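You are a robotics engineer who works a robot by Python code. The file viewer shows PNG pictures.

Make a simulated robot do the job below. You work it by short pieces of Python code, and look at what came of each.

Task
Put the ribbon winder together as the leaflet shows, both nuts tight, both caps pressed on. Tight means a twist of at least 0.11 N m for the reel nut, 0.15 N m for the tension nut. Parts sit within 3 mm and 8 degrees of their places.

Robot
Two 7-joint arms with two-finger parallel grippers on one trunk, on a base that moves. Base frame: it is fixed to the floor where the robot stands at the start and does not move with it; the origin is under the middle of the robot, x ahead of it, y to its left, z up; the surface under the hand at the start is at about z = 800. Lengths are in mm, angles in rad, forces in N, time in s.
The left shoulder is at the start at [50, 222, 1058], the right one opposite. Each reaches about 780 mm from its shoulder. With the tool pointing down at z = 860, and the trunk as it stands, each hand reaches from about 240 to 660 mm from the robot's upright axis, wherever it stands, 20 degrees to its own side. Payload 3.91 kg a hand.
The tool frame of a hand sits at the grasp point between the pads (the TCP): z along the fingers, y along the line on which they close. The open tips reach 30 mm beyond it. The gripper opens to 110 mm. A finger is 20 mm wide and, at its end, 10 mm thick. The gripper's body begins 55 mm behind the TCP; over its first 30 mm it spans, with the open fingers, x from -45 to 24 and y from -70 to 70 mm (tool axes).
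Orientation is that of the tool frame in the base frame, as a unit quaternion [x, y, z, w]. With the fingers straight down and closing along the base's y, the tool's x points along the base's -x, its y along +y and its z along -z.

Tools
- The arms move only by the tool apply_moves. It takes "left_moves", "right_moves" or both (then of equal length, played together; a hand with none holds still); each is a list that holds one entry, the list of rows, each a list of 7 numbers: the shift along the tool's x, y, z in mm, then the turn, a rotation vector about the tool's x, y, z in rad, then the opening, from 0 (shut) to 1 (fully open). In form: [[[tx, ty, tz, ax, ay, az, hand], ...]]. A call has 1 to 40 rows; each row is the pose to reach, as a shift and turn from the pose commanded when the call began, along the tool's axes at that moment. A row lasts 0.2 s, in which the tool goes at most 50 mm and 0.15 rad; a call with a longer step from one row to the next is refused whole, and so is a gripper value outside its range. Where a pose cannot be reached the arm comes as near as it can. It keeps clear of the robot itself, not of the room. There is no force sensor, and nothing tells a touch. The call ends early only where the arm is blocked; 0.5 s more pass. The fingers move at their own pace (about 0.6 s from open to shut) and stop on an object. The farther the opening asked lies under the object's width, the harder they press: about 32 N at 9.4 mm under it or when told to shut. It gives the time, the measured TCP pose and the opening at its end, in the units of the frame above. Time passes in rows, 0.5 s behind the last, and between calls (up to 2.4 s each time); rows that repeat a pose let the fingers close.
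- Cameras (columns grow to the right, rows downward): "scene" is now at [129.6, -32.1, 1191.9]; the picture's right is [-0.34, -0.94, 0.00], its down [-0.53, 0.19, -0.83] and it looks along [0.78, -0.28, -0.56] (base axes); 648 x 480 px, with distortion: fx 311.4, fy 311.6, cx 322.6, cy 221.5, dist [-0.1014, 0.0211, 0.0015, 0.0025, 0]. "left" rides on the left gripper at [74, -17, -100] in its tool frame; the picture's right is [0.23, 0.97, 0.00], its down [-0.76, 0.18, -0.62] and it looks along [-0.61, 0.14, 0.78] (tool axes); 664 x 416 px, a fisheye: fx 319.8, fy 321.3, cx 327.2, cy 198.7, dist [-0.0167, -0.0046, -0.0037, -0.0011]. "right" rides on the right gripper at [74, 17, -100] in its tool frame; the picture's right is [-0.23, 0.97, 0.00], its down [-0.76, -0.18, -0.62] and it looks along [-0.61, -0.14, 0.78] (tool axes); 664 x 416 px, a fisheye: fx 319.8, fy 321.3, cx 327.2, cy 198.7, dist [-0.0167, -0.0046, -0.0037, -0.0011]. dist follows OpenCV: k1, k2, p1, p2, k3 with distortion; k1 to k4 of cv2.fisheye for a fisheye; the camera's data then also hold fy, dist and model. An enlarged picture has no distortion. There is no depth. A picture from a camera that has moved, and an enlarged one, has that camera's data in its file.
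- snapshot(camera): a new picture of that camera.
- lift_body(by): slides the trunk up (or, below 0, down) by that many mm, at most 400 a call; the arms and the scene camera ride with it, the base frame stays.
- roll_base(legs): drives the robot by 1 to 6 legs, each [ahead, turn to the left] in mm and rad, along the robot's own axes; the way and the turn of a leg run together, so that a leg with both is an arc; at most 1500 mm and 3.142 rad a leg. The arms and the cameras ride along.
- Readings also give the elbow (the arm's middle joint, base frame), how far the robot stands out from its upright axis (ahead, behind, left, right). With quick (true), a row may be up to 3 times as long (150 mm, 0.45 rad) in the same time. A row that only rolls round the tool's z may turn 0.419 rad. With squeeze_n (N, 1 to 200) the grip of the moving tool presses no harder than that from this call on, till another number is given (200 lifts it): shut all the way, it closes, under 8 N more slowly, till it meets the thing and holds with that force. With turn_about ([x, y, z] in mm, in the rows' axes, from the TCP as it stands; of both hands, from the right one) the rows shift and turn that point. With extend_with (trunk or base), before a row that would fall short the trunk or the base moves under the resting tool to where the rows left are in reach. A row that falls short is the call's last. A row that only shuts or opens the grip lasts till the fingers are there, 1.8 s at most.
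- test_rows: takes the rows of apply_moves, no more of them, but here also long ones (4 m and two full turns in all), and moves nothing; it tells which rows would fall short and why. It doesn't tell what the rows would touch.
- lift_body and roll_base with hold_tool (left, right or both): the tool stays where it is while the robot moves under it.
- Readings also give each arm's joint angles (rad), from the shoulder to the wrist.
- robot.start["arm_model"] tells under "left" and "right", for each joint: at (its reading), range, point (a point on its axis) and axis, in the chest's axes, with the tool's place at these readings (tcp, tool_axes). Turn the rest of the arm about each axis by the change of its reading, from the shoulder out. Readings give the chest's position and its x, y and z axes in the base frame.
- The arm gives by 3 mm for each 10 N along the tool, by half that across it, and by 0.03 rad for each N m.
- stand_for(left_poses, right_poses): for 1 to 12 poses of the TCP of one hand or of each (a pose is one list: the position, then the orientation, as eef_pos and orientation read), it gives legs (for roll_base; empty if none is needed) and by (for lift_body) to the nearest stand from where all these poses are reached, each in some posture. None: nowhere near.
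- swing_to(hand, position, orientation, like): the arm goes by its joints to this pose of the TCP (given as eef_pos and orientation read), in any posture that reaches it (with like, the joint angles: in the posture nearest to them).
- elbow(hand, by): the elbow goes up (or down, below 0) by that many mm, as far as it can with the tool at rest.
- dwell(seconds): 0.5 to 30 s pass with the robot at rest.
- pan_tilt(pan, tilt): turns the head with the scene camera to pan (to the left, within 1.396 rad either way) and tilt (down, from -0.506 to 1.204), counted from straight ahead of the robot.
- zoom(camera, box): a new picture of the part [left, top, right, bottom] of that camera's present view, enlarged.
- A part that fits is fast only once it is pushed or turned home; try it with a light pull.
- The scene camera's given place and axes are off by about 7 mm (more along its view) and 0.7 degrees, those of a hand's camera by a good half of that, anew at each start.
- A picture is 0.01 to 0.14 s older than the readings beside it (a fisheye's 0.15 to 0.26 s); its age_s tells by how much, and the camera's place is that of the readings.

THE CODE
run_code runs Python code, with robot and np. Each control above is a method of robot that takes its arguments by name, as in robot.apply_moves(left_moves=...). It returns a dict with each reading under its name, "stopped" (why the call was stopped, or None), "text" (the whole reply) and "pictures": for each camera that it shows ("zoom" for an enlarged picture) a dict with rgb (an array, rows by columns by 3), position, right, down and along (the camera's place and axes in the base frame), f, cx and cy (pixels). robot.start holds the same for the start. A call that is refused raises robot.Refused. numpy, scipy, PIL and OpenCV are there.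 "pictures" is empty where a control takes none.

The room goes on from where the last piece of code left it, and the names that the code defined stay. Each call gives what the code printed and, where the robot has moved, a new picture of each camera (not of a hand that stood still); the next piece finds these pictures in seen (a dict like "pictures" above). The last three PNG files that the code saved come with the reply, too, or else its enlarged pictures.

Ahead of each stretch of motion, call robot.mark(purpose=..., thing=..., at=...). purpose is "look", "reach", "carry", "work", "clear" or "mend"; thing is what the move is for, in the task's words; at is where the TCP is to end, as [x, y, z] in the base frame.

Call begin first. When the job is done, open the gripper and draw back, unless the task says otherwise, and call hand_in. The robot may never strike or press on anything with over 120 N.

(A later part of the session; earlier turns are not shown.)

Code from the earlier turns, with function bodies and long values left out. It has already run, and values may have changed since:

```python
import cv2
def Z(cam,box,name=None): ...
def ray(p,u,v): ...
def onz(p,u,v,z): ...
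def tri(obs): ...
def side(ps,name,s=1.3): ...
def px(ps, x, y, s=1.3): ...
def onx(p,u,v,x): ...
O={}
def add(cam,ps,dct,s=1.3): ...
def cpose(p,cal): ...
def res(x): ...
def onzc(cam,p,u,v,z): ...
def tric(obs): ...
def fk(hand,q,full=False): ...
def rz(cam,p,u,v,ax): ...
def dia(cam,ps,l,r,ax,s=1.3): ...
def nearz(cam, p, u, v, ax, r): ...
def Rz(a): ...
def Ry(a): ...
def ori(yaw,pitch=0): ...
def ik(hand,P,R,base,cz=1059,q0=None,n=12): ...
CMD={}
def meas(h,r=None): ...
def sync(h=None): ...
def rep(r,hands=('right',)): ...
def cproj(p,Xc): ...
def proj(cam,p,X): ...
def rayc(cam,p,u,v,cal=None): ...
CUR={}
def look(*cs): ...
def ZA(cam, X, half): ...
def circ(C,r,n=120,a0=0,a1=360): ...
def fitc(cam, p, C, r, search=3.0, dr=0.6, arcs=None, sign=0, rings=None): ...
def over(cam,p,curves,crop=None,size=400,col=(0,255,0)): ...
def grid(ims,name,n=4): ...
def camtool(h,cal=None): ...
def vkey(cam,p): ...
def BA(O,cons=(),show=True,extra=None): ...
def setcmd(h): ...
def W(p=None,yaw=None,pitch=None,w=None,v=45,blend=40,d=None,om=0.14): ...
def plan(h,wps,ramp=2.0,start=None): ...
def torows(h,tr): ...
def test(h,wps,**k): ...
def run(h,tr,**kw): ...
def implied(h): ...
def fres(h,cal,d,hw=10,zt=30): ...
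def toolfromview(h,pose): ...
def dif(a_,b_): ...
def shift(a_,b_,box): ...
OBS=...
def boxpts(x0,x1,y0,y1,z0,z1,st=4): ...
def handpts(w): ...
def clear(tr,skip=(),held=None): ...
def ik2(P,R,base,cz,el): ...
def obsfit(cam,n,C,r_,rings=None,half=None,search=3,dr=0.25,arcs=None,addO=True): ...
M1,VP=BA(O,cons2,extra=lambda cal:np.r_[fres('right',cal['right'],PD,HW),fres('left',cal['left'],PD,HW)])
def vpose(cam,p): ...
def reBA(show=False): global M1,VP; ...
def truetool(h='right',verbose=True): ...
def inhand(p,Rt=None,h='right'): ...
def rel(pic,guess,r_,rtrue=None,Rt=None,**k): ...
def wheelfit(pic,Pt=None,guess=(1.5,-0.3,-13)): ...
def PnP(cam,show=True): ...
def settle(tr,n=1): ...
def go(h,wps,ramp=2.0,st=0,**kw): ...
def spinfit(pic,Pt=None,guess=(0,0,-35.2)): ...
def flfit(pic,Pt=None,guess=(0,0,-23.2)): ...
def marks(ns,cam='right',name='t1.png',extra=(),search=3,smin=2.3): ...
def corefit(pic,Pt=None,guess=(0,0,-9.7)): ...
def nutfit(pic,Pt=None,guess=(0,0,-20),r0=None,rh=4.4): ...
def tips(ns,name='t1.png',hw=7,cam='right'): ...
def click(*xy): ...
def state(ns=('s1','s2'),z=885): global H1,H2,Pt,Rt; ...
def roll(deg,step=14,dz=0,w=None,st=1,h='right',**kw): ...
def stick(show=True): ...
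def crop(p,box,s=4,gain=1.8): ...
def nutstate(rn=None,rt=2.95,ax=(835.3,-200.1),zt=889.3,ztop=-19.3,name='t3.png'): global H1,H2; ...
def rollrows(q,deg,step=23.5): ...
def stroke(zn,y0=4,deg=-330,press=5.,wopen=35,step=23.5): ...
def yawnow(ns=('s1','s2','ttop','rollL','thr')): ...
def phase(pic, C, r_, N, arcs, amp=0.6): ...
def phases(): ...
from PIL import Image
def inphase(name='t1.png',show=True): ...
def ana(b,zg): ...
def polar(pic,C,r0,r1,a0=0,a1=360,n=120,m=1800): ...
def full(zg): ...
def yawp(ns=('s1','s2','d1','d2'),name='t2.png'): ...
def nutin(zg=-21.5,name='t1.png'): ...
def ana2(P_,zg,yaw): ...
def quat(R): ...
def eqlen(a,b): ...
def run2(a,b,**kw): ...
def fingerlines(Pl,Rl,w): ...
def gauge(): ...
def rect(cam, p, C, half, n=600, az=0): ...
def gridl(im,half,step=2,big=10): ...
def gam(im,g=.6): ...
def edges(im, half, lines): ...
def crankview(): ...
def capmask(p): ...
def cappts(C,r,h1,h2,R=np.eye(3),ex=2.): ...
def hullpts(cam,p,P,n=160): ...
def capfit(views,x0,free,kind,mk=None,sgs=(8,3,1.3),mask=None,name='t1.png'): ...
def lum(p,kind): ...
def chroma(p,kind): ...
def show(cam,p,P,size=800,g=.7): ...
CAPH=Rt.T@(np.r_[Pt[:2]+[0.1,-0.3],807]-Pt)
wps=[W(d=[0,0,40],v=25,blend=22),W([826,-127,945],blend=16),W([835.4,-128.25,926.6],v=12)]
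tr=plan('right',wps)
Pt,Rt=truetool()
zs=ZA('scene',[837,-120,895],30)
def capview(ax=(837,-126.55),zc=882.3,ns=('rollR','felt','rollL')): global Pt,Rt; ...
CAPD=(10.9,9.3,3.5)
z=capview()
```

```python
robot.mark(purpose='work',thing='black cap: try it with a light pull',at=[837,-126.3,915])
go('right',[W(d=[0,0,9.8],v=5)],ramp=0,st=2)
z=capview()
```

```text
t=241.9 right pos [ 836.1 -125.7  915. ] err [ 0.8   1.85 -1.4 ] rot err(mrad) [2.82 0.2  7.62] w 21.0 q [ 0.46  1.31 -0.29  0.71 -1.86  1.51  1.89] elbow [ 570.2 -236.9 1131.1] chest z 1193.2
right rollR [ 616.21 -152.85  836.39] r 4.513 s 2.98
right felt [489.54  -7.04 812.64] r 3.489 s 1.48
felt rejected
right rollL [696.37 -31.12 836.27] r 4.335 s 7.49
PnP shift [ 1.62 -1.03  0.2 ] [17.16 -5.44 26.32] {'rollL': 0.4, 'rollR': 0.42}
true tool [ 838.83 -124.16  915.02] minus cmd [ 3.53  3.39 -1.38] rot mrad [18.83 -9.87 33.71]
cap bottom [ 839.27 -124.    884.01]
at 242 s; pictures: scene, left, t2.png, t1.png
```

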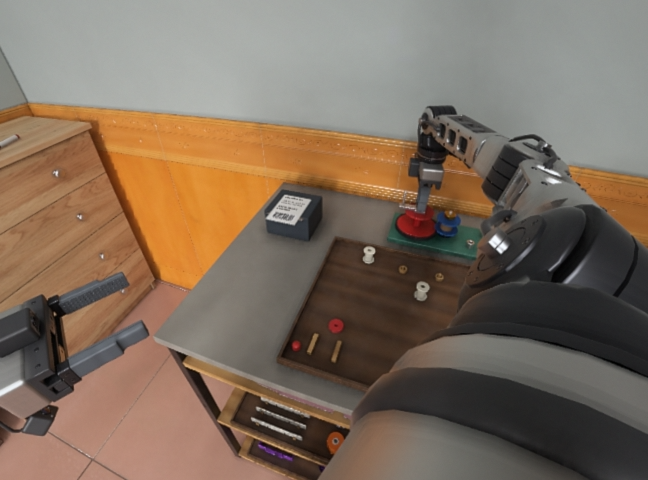

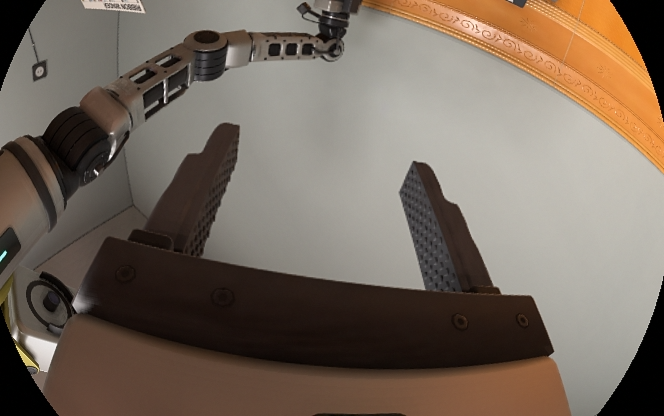

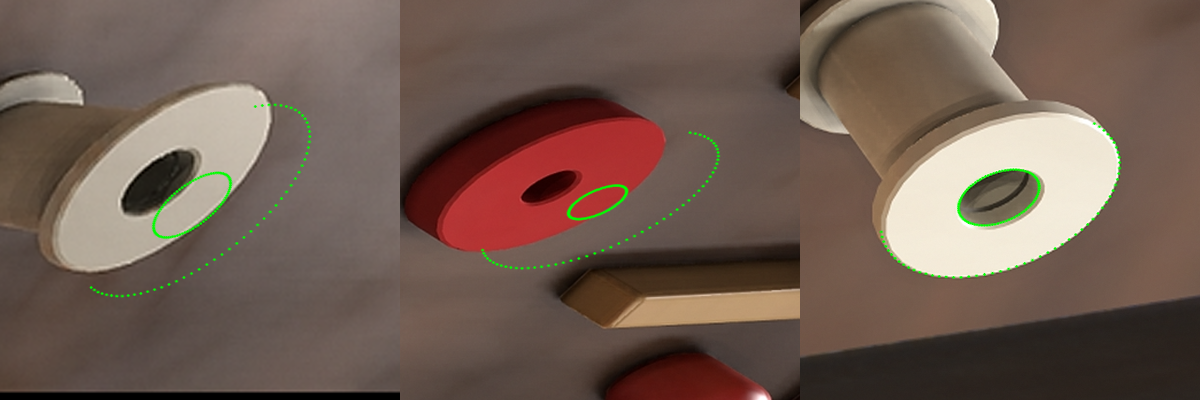

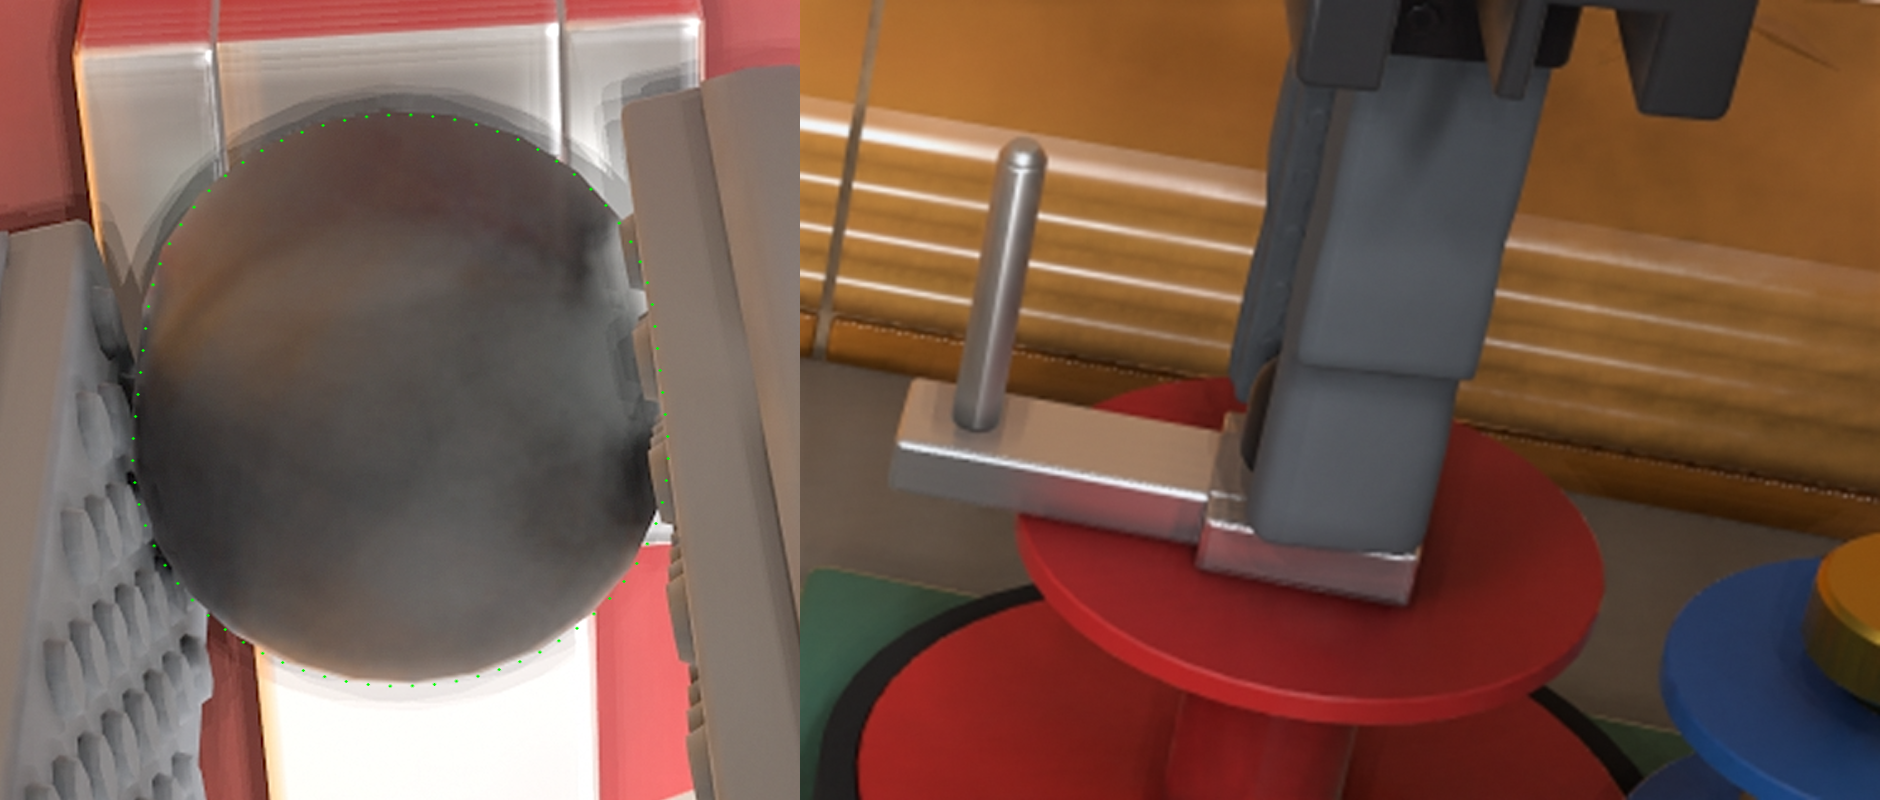

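```python
def forget(cam='right'):
    key=vkey(cam,CUR[cam])
    for n in O: O[n][:]=[o for o in O[n] if vkey(o[0],o[1])!=key]
    VP.pop(key,None)
forget();fs=marks(['rollR','felt','rollL'],smin=4.0,name='t2.png',search=9);PnP('right');Pt,Rt=truetool();print('cap bottom',Pt+Rt@CAPH)
print(CUR['right']['age_s'])
```

```text
right rollR [ 623.98 -156.62  836.39] r 4.303 s 7.63
right felt [499.63 -10.98 812.64] r 3.37 s 5.05
right rollL [696.37 -31.12 836.27] r 4.335 s 7.34
PnP shift [-1.69 -0.57  1.54] [-0.66  4.    1.51] {'felt': 0.21, 'rollL': 0.09, 'rollR': 0.08}
true tool [ 836.44 -125.47  915.03] minus cmd [ 1.14  2.08 -1.37] rot mrad [ 0.99 -0.38  8.94]
cap bottom [ 836.58 -125.88  884.02]
0.227
at 242 s; pictures: t2.png
```

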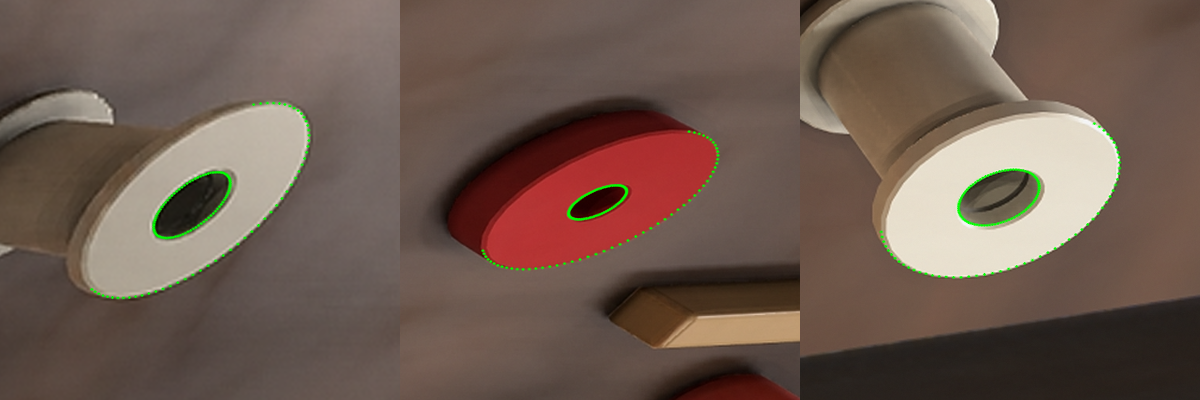

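```python
go('right',[W(d=[0,0,1.6],v=5)],ramp=0,st=3)
def capview(ax=(837,-126.55),zc=882.3,ns=('rollR','felt','rollL')):
    global Pt,Rt
    look('scene','right');fs=marks(list(ns),smin=3.5,name='t2.png',search=8);PnP('right');Pt,Rt=truetool();print('cap bottom',Pt+Rt@CAPH)
    z=Z('right',[281,105,381,205]);zs=ZA('scene',[ax[0],ax[1],zc+10],25)
    im=show('right',z,cappts(Pt+Rt@CAPH,*CAPD))
    grid([im,cv2.resize(zs['rgb'],(1080,800))],'t1.png');return z
z=capview()
```

```text
t=242.8 right pos [ 836.1 -125.7  915. ] err [ 0.8   1.85 -3.  ] rot err(mrad) [1.31 1.51 8.93] w 21.0 q [ 0.46  1.31 -0.29  0.71 -1.86  1.51  1.89] elbow [ 567.6 -236.5 1128.7] chest z 1193.3
right rollR [ 623.7  -156.56  836.39] r 4.307 s 7.75
right felt [499.25 -10.75 812.64] r 3.366 s 5.03
right rollL [696.17 -30.91 836.27] r 4.344 s 7.62
PnP shift [-1.64 -0.57  1.36] [-0.73  3.96  1.58] {'felt': 0.22, 'rollL': 0.09, 'rollR': 0.08}
true tool [ 836.5  -125.47  914.94] minus cmd [ 1.2   2.08 -3.06] rot mrad [0.92 1.2  9.19]
cap bottom [ 836.6  -125.88  883.93]
at 243 s; pictures: scene, t2.png, t1.png
```

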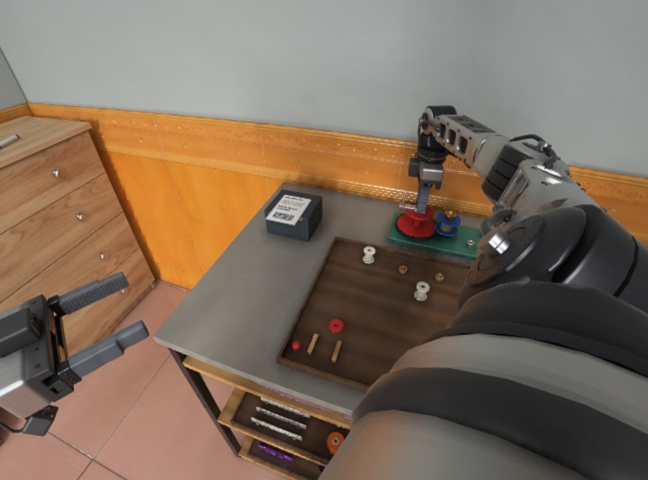

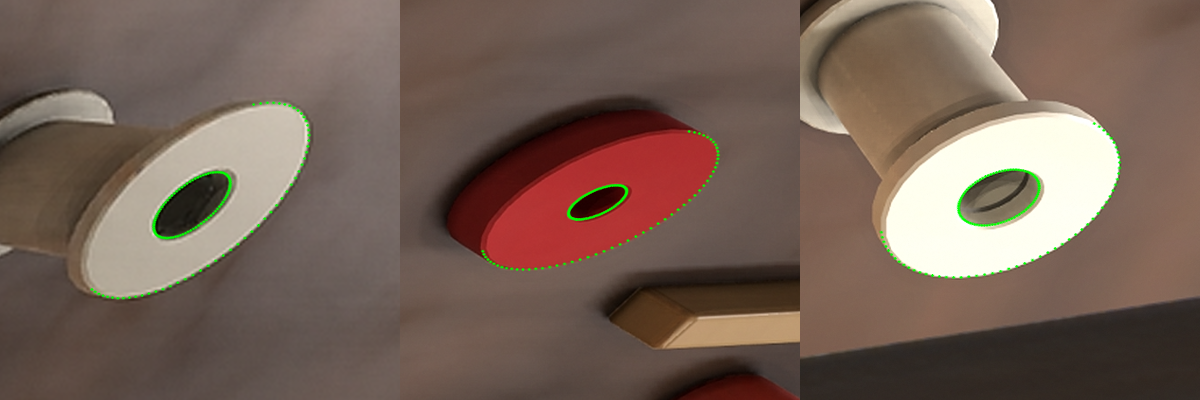

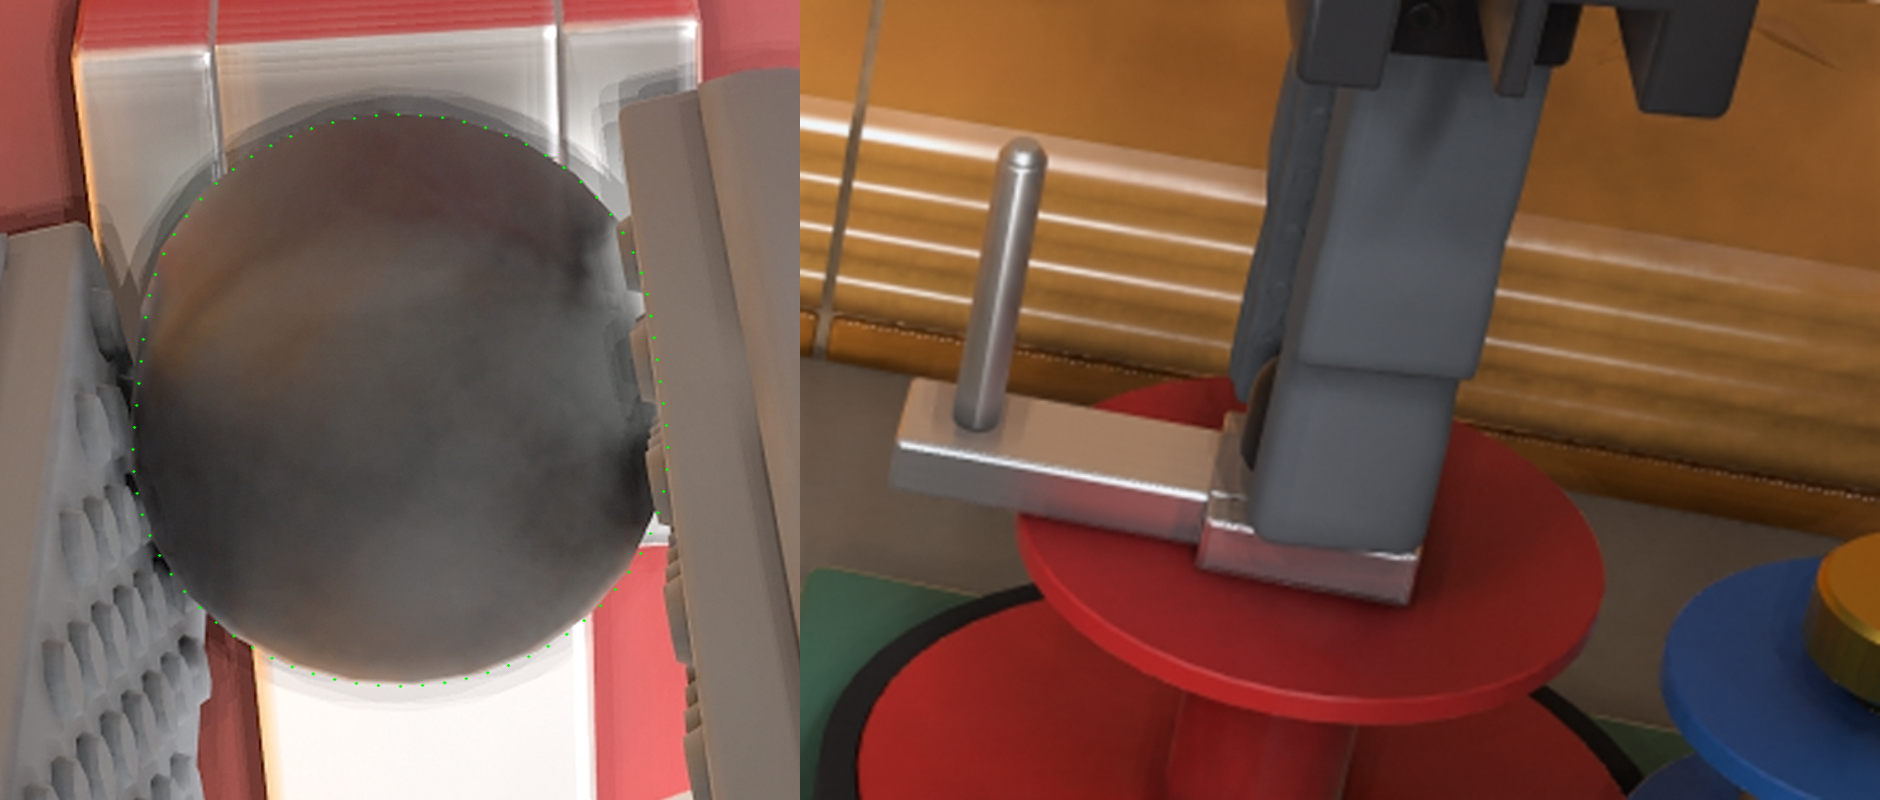

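```python
import os
print(sorted(os.listdir('.')))
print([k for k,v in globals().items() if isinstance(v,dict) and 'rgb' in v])
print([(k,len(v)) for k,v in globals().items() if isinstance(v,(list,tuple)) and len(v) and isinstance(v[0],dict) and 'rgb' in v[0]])
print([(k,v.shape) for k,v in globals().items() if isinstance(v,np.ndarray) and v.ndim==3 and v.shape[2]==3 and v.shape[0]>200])
```

```text
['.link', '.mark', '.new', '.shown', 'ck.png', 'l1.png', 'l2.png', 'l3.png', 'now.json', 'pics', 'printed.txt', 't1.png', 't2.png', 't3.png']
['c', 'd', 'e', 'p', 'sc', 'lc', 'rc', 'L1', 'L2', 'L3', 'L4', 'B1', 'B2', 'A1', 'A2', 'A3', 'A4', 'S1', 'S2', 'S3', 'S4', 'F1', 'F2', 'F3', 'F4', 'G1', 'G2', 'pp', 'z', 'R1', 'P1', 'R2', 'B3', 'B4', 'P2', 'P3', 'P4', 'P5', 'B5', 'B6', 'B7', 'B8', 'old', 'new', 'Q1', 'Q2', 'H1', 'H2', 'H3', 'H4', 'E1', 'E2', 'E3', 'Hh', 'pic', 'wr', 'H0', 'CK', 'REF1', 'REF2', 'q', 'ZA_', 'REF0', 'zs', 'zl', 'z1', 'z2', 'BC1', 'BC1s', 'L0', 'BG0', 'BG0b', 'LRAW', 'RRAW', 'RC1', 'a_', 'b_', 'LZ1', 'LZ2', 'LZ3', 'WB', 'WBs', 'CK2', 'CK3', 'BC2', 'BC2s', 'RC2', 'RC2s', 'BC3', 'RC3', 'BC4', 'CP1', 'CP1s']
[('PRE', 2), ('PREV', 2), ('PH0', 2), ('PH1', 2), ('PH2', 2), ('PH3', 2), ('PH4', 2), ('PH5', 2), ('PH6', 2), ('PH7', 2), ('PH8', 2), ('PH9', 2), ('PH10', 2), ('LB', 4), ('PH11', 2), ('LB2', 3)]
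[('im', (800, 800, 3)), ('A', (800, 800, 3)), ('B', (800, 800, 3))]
at 243 s; pictures: none, as the robot has not moved
```

View /tmp/l1.png

```text
The path /tmp/l1.png does not exist. Please provide a valid path.
```

```python
print(os.getcwd())
for i,n in enumerate(['l1.png','l2.png','l3.png']):
    im_=Image.open(n);print(im_.size);im_.save(f't{i+1}.png')
```

```text
/workdir/runs/start0
(1685, 625)
(1685, 625)
(1685, 625)
at 243 s; pictures: t1.png, t2.png, t3.png
```

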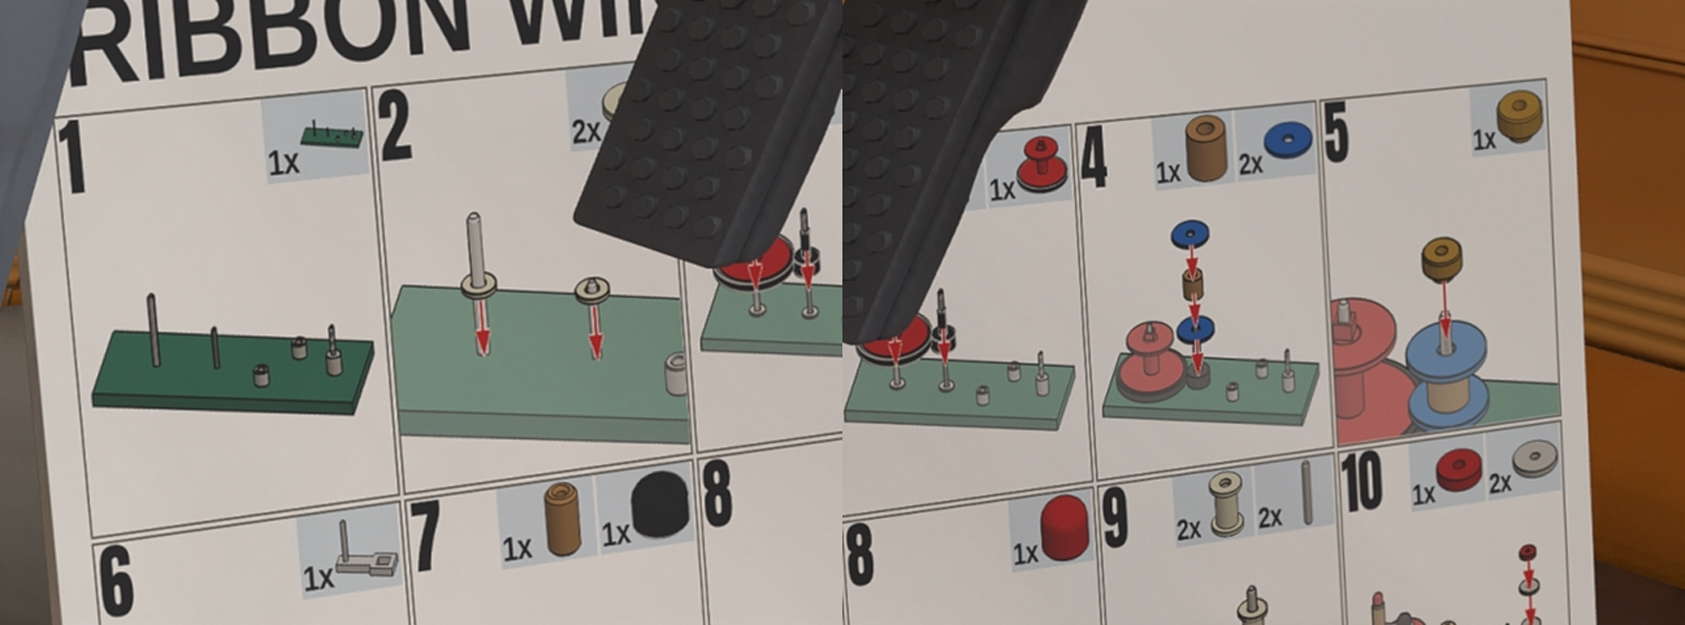

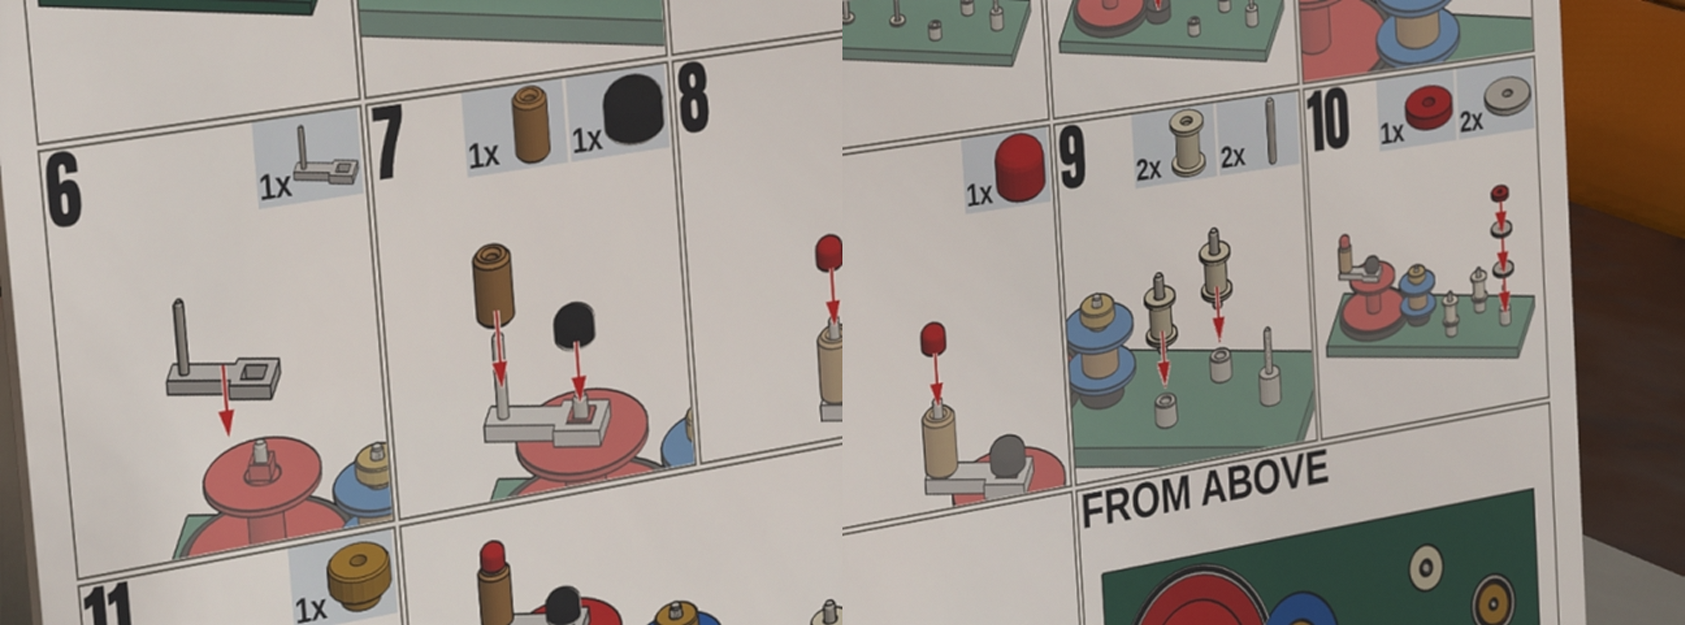

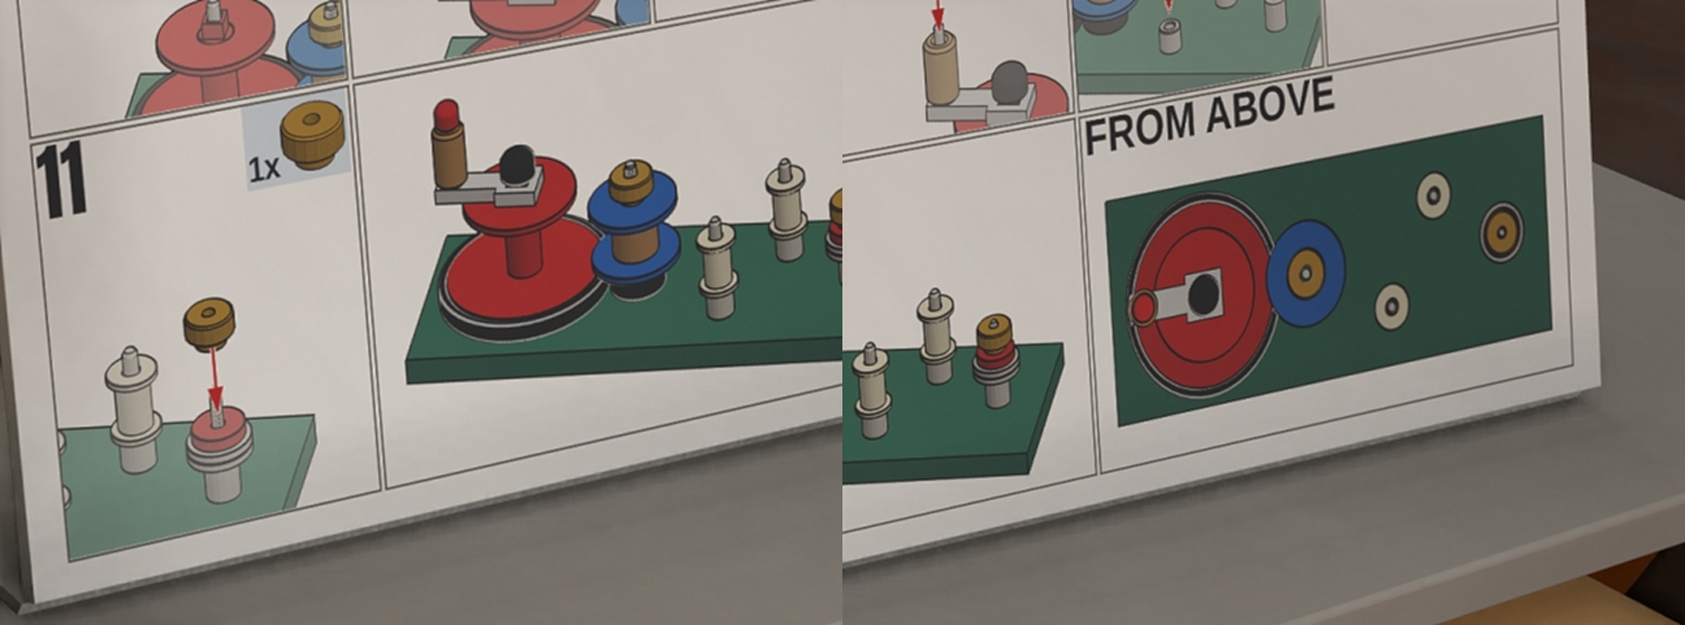

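```python
def tcp_for(G,yaw,pitch,d=20): return np.array(G,float)-d*ori(yaw,pitch)[:,2]
OBS['p1']=(837,-126.5,11,897)
for yw,pi,yw2 in((-235,15,-275),(-240,18,-280),(-250,20,-290)):
    T=tcp_for([411.1,-288.1,833],yw,pi);T2=tcp_for([837.5,-84.2,882.3+26],yw2,pi)
    wps=[W(d=[0,0,30],w=34,v=25,blend=15),W(T+[15,8,58],yaw=yw,pitch=pi,blend=20),W(T+[0,0,28],v=20),W(T,v=40)]
    tr=plan('right',wps);clear(tr,skip=('p1','crankH','wheelS'))
    st_=tr[-1];t2=plan('right',[W(d=[0,0,50],v=50,blend=0,om=.4),W(T2+[0,0,50],yaw=yw2,v=100,om=.4,blend=0),W(T2,v=25)],start=st_,ramp=0)
    print(yw,pi,len(tr),len(t2),robot.test_rows(right_moves=[torows('right',np.vstack([tr,t2]))])['text'])
```

```text
clearance [('handle', 6.7), ('crankA', 16.2), ('wheelU', 19.6), ('pinA', 23.6), ('hA', 28.6)]
-235 15 15 8 every row is in reach
clearance [('handle', 6.5), ('crankA', 16.2), ('wheelU', 19.6), ('pinA', 19.7), ('hA', 26.8)]
-240 18 15 8 every row is in reach
clearance [('handle', 6.3), ('pinA', 15.1), ('crankA', 16.2), ('wheelU', 19.6), ('hA', 23.6)]
-250 20 15 8 every row is in reach
at 243 s; pictures: scene
```

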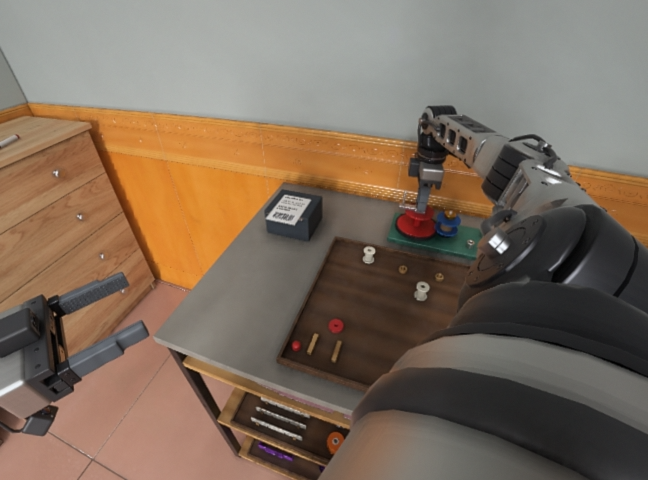

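```python
robot.mark(purpose='clear',thing='black cap',at=[836,-127,945])
go('right',[W(d=[0,0,-6],v=4,blend=0),W(d=[0,0,0.01],w=34)],ramp=0)
T=tcp_for([411.1,-288.1,833],-235,15)
wps=[W(d=[0,0,33],w=34,v=25,blend=15),W(T+[15,8,58],yaw=-235,pitch=15,blend=20),W(T+[-1,0,28],v=20)]
robot.mark(purpose='reach',thing='wooden handle',at=[float(x) for x in T])
go('right',wps,st=2)
look('scene','right');fs=marks(['rollR','felt','rollL','nut2'],smin=3.5,name='t2.png',search=7);PnP('right');Pt,Rt=truetool()
HD1=ZA('right',[411.1,-288.1,826],24)
g=fitc('right',HD1,[411.1,-288.1,839],8.8,search=3,dr=1.5,arcs=[(100,260)]);print(g['C'],g['r'])
Image.fromarray(np.hstack([over('right',HD1,g['draw']+[circ(np.array([411.1,-288.1,807]),10,40)],size=900),gam(cv2.resize(HD1['rgb'],(900,900)))])).save('t1.png')
```

```text
t=243.8 right pos [ 834.5 -126.5  912. ] err [-0.8   1.05 -0.01] rot err(mrad) [ 4.33 -1.12  7.62] w 34.1 q [ 0.44  1.31 -0.28  0.71 -1.85  1.5   1.89] elbow [ 568.6 -238.7 1125.7] chest z 1193.3
t=247.8 right pos [ 414.2 -294.1  879.2] err [ 1.13 -1.76 -1.12] rot err(mrad) [ 3.7  -1.9   5.99] w 34.1 q [ 0.64  2.37 -2.24  2.39 -0.94  0.1   1.1 ] elbow [ 442.7 -386.7 1348.4] chest z 1191.4
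right rollR [ 622.87 -153.84  836.39] r 4.466 s 7.07
right felt [493.84  -5.01 812.64] r 3.458 s 5.29
right rollL [698.76 -23.91 836.27] r 4.455 s 7.0
nut2 out of view
PnP shift [-0.89  0.78 -1.64] [-0.87  1.55  1.15] {'felt': 0.04, 'rollL': 0.12, 'rollR': 0.01}
true tool [ 414.61 -292.68  878.31] minus cmd [ 1.54 -0.34 -2.01] rot mrad [ 5.7  -0.64  4.87]
[ 411.06 -289.27  839.  ] 9.765456019213099
at 248 s; pictures: scene, right, left, t2.png, t1.png
```

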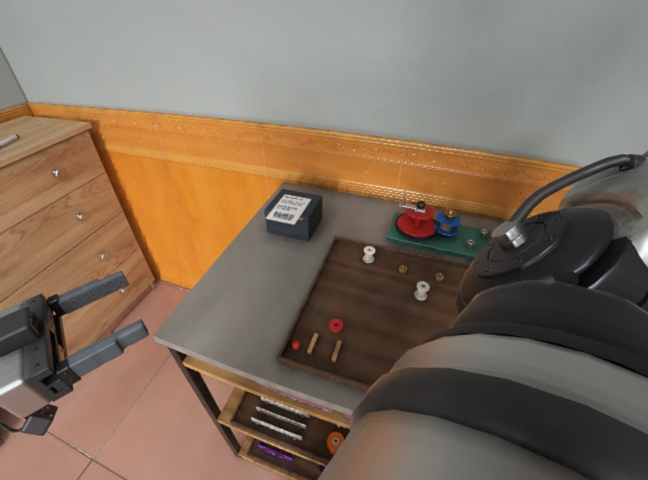

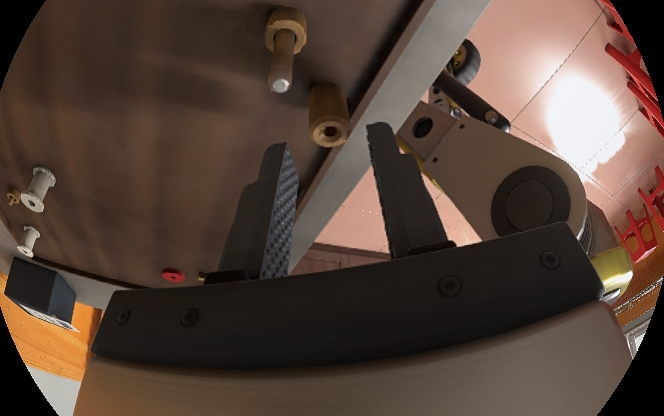

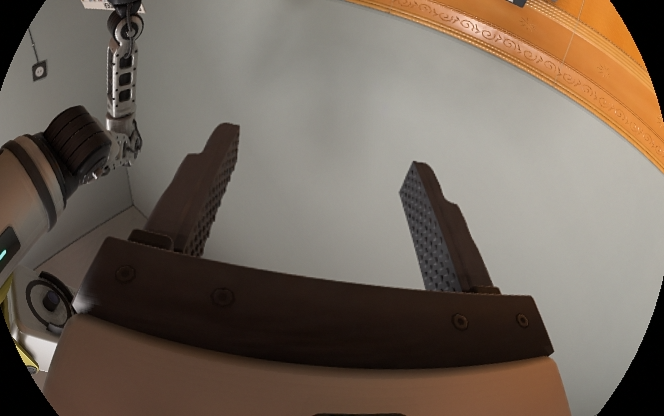

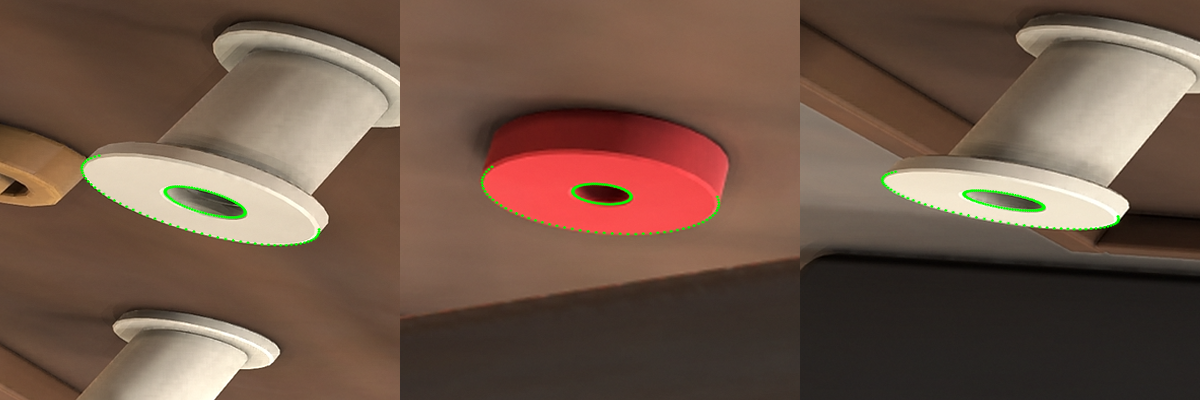

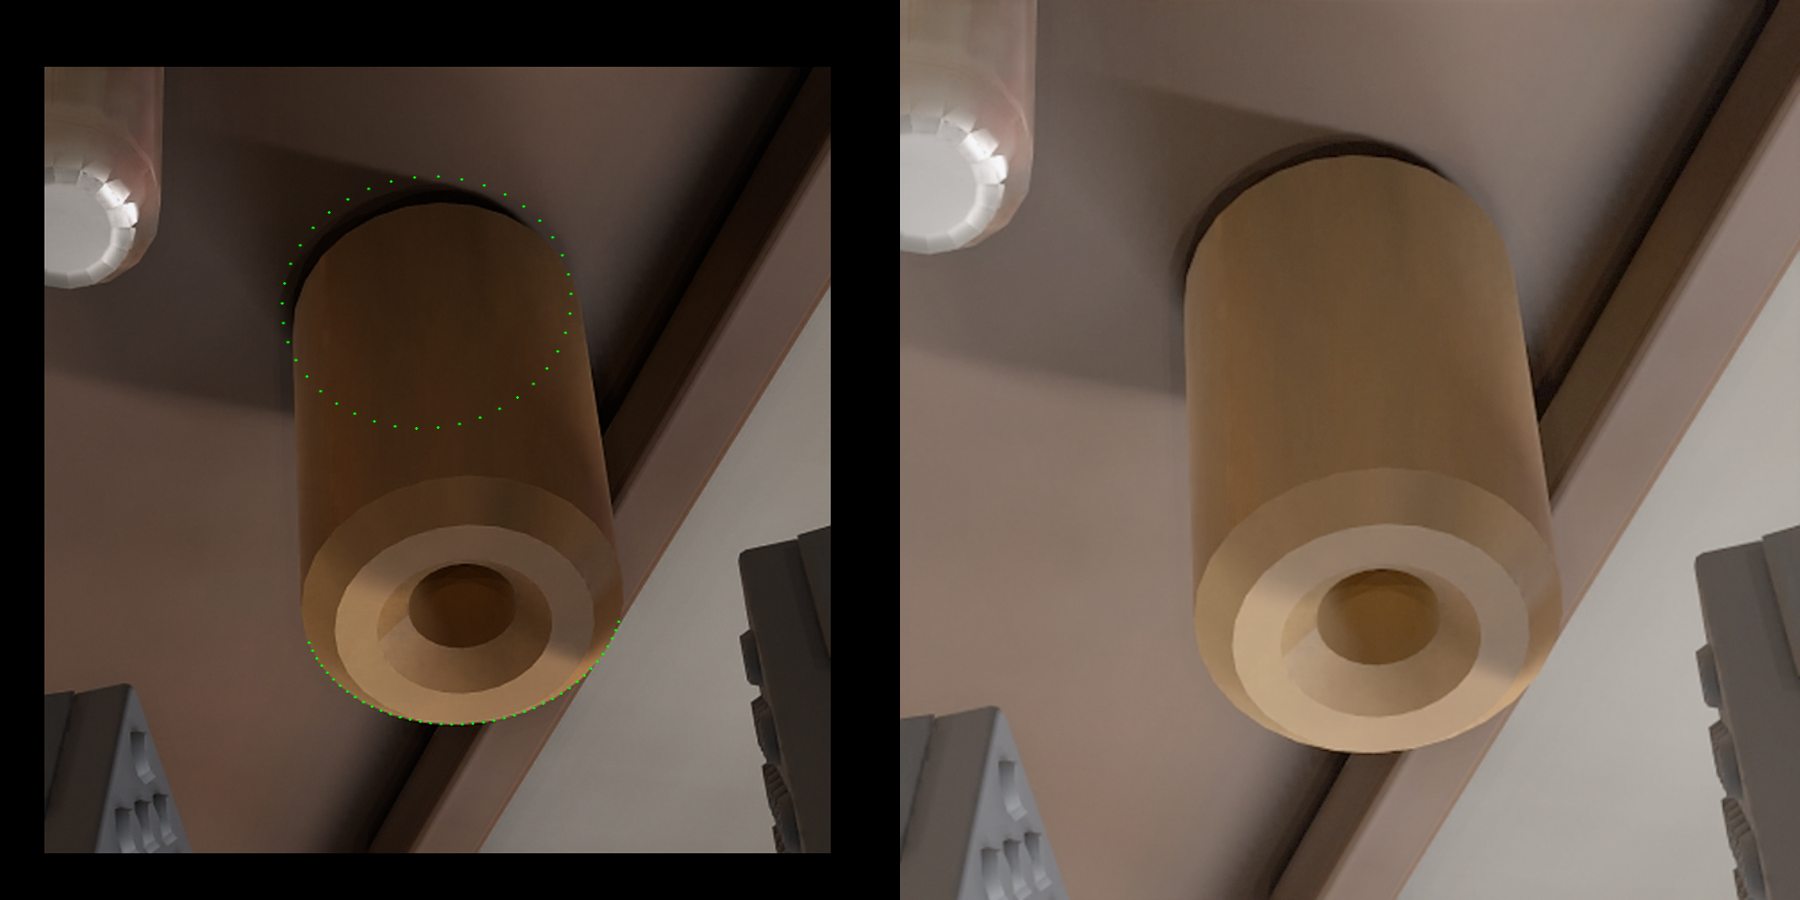

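```python
def handlefit(p,guess,zb=None,name='t1.png'):
    g=fitc('right',p,guess,5.35,search=2.5,dr=.25,rings=[(8.0,0,None),(3.35,-2,None)]);o=vpose('right',p)[0];ims=g['draw']
    print('top',g['C'],round(g['r'],3),round(g['s'],2))
    if zb is not None:
        gb=fitc('right',p,[g['C'][0],g['C'][1],zb],9.95,search=2.5,dr=.1,arcs=[(-70,70)]);print('low',gb['C'],gb['r']);ims=ims+gb['draw']
        print('top on that axis',rz('right',p,*g['uv'],gb['C']))
    Image.fromarray(over('right',p,ims,size=900)).save(name);return g
g=handlefit(HD1,[410.3,-288.3,839.5],809)
print('old obs',[(o[0],np.round(rz(*o[:4],np.array([410.6,-288.2])),2)) for o in O['handle']])
```

```text
top [ 410.47 -288.1   839.5 ] 5.333 3.7
low [ 410.29 -287.77  809.  ] 9.922671295911519
top on that axis (np.float64(0.006882592232561461), np.float64(839.0757205838048))
old obs [('left', array([  0.01, 837.67])), ('right', array([  0.28, 837.5 ])), ('scene', array([  0.61, 838.57])), ('right', array([  0.37, 836.24]))]
at 248 s; pictures: t1.png
```

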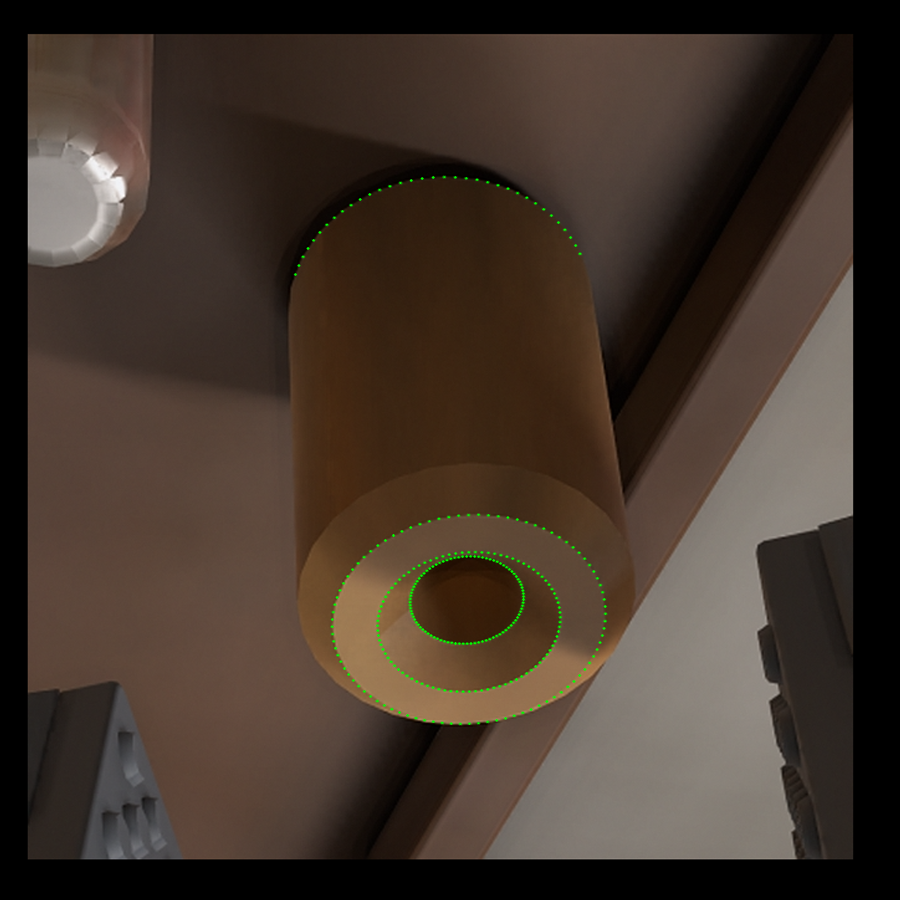

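```python
PA0=ZA('right',[444.5,-320.8,845],28)
off=Pt-CMD['right'][0];T=np.array([410.3,-287.8,833])-20*Rt[:,2]-off;print(T)
go('right',[W(T,w=29,v=12)],ramp=1)
go('right',[W(w=0)],ramp=0,squeeze_n=25)
look('right');fs=marks(['rollR','felt','rollL'],smin=3.5,name='t2.png',search=7);PnP('right');Pt,Rt=truetool()
HD2=ZA('right',[410.3,-287.8,826],24);g=handlefit(HD2,[410.3,-287.8,839.1],809)
```

```text
[ 411.73 -291.8   854.31]
t=249.1 right pos [ 412.2 -293.7  853.8] err [ 0.47 -1.9  -0.51] rot err(mrad) [ 5.35 -2.46  3.09] w 29.6 q [ 0.67  2.25 -2.3   2.34 -0.93  0.01  1.11] elbow [ 468.7 -384.1 1321. ] chest z 1191.4
t=250.0 right pos [ 412.1 -293.6  853.7] err [ 0.37 -1.8  -0.61] rot err(mrad) [ 5.35 -2.46  3.09] w 18.8 q [ 0.67  2.25 -2.3   2.34 -0.93  0.01  1.11] elbow [ 467.5 -383.3 1322.6] chest z 1191.4
right rollR [ 622.71 -152.91  836.39] r 4.445 s 6.15
right felt [483.87  -2.96 812.64] r 3.371 s 0.69
felt rejected
right rollL [698.85 -22.43 836.27] r 4.438 s 6.75
PnP shift [-0.64  0.22 -1.32] [-1.26  0.98  0.86] {'rollL': 0.08, 'rollR': 0.02}
true tool [ 413.89 -291.98  852.47] minus cmd [ 2.15 -0.19 -1.84] rot mrad [ 5.33 -1.19  2.9 ]
top [ 410.74 -287.63  839.1 ] 5.309 4.87
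low [ 410.65 -287.37  809.  ] 9.929681299692268
top on that axis (np.float64(0.03330027999684145), np.float64(838.8665103436356))
at 250 s; pictures: scene, right, t2.png, t1.png
```

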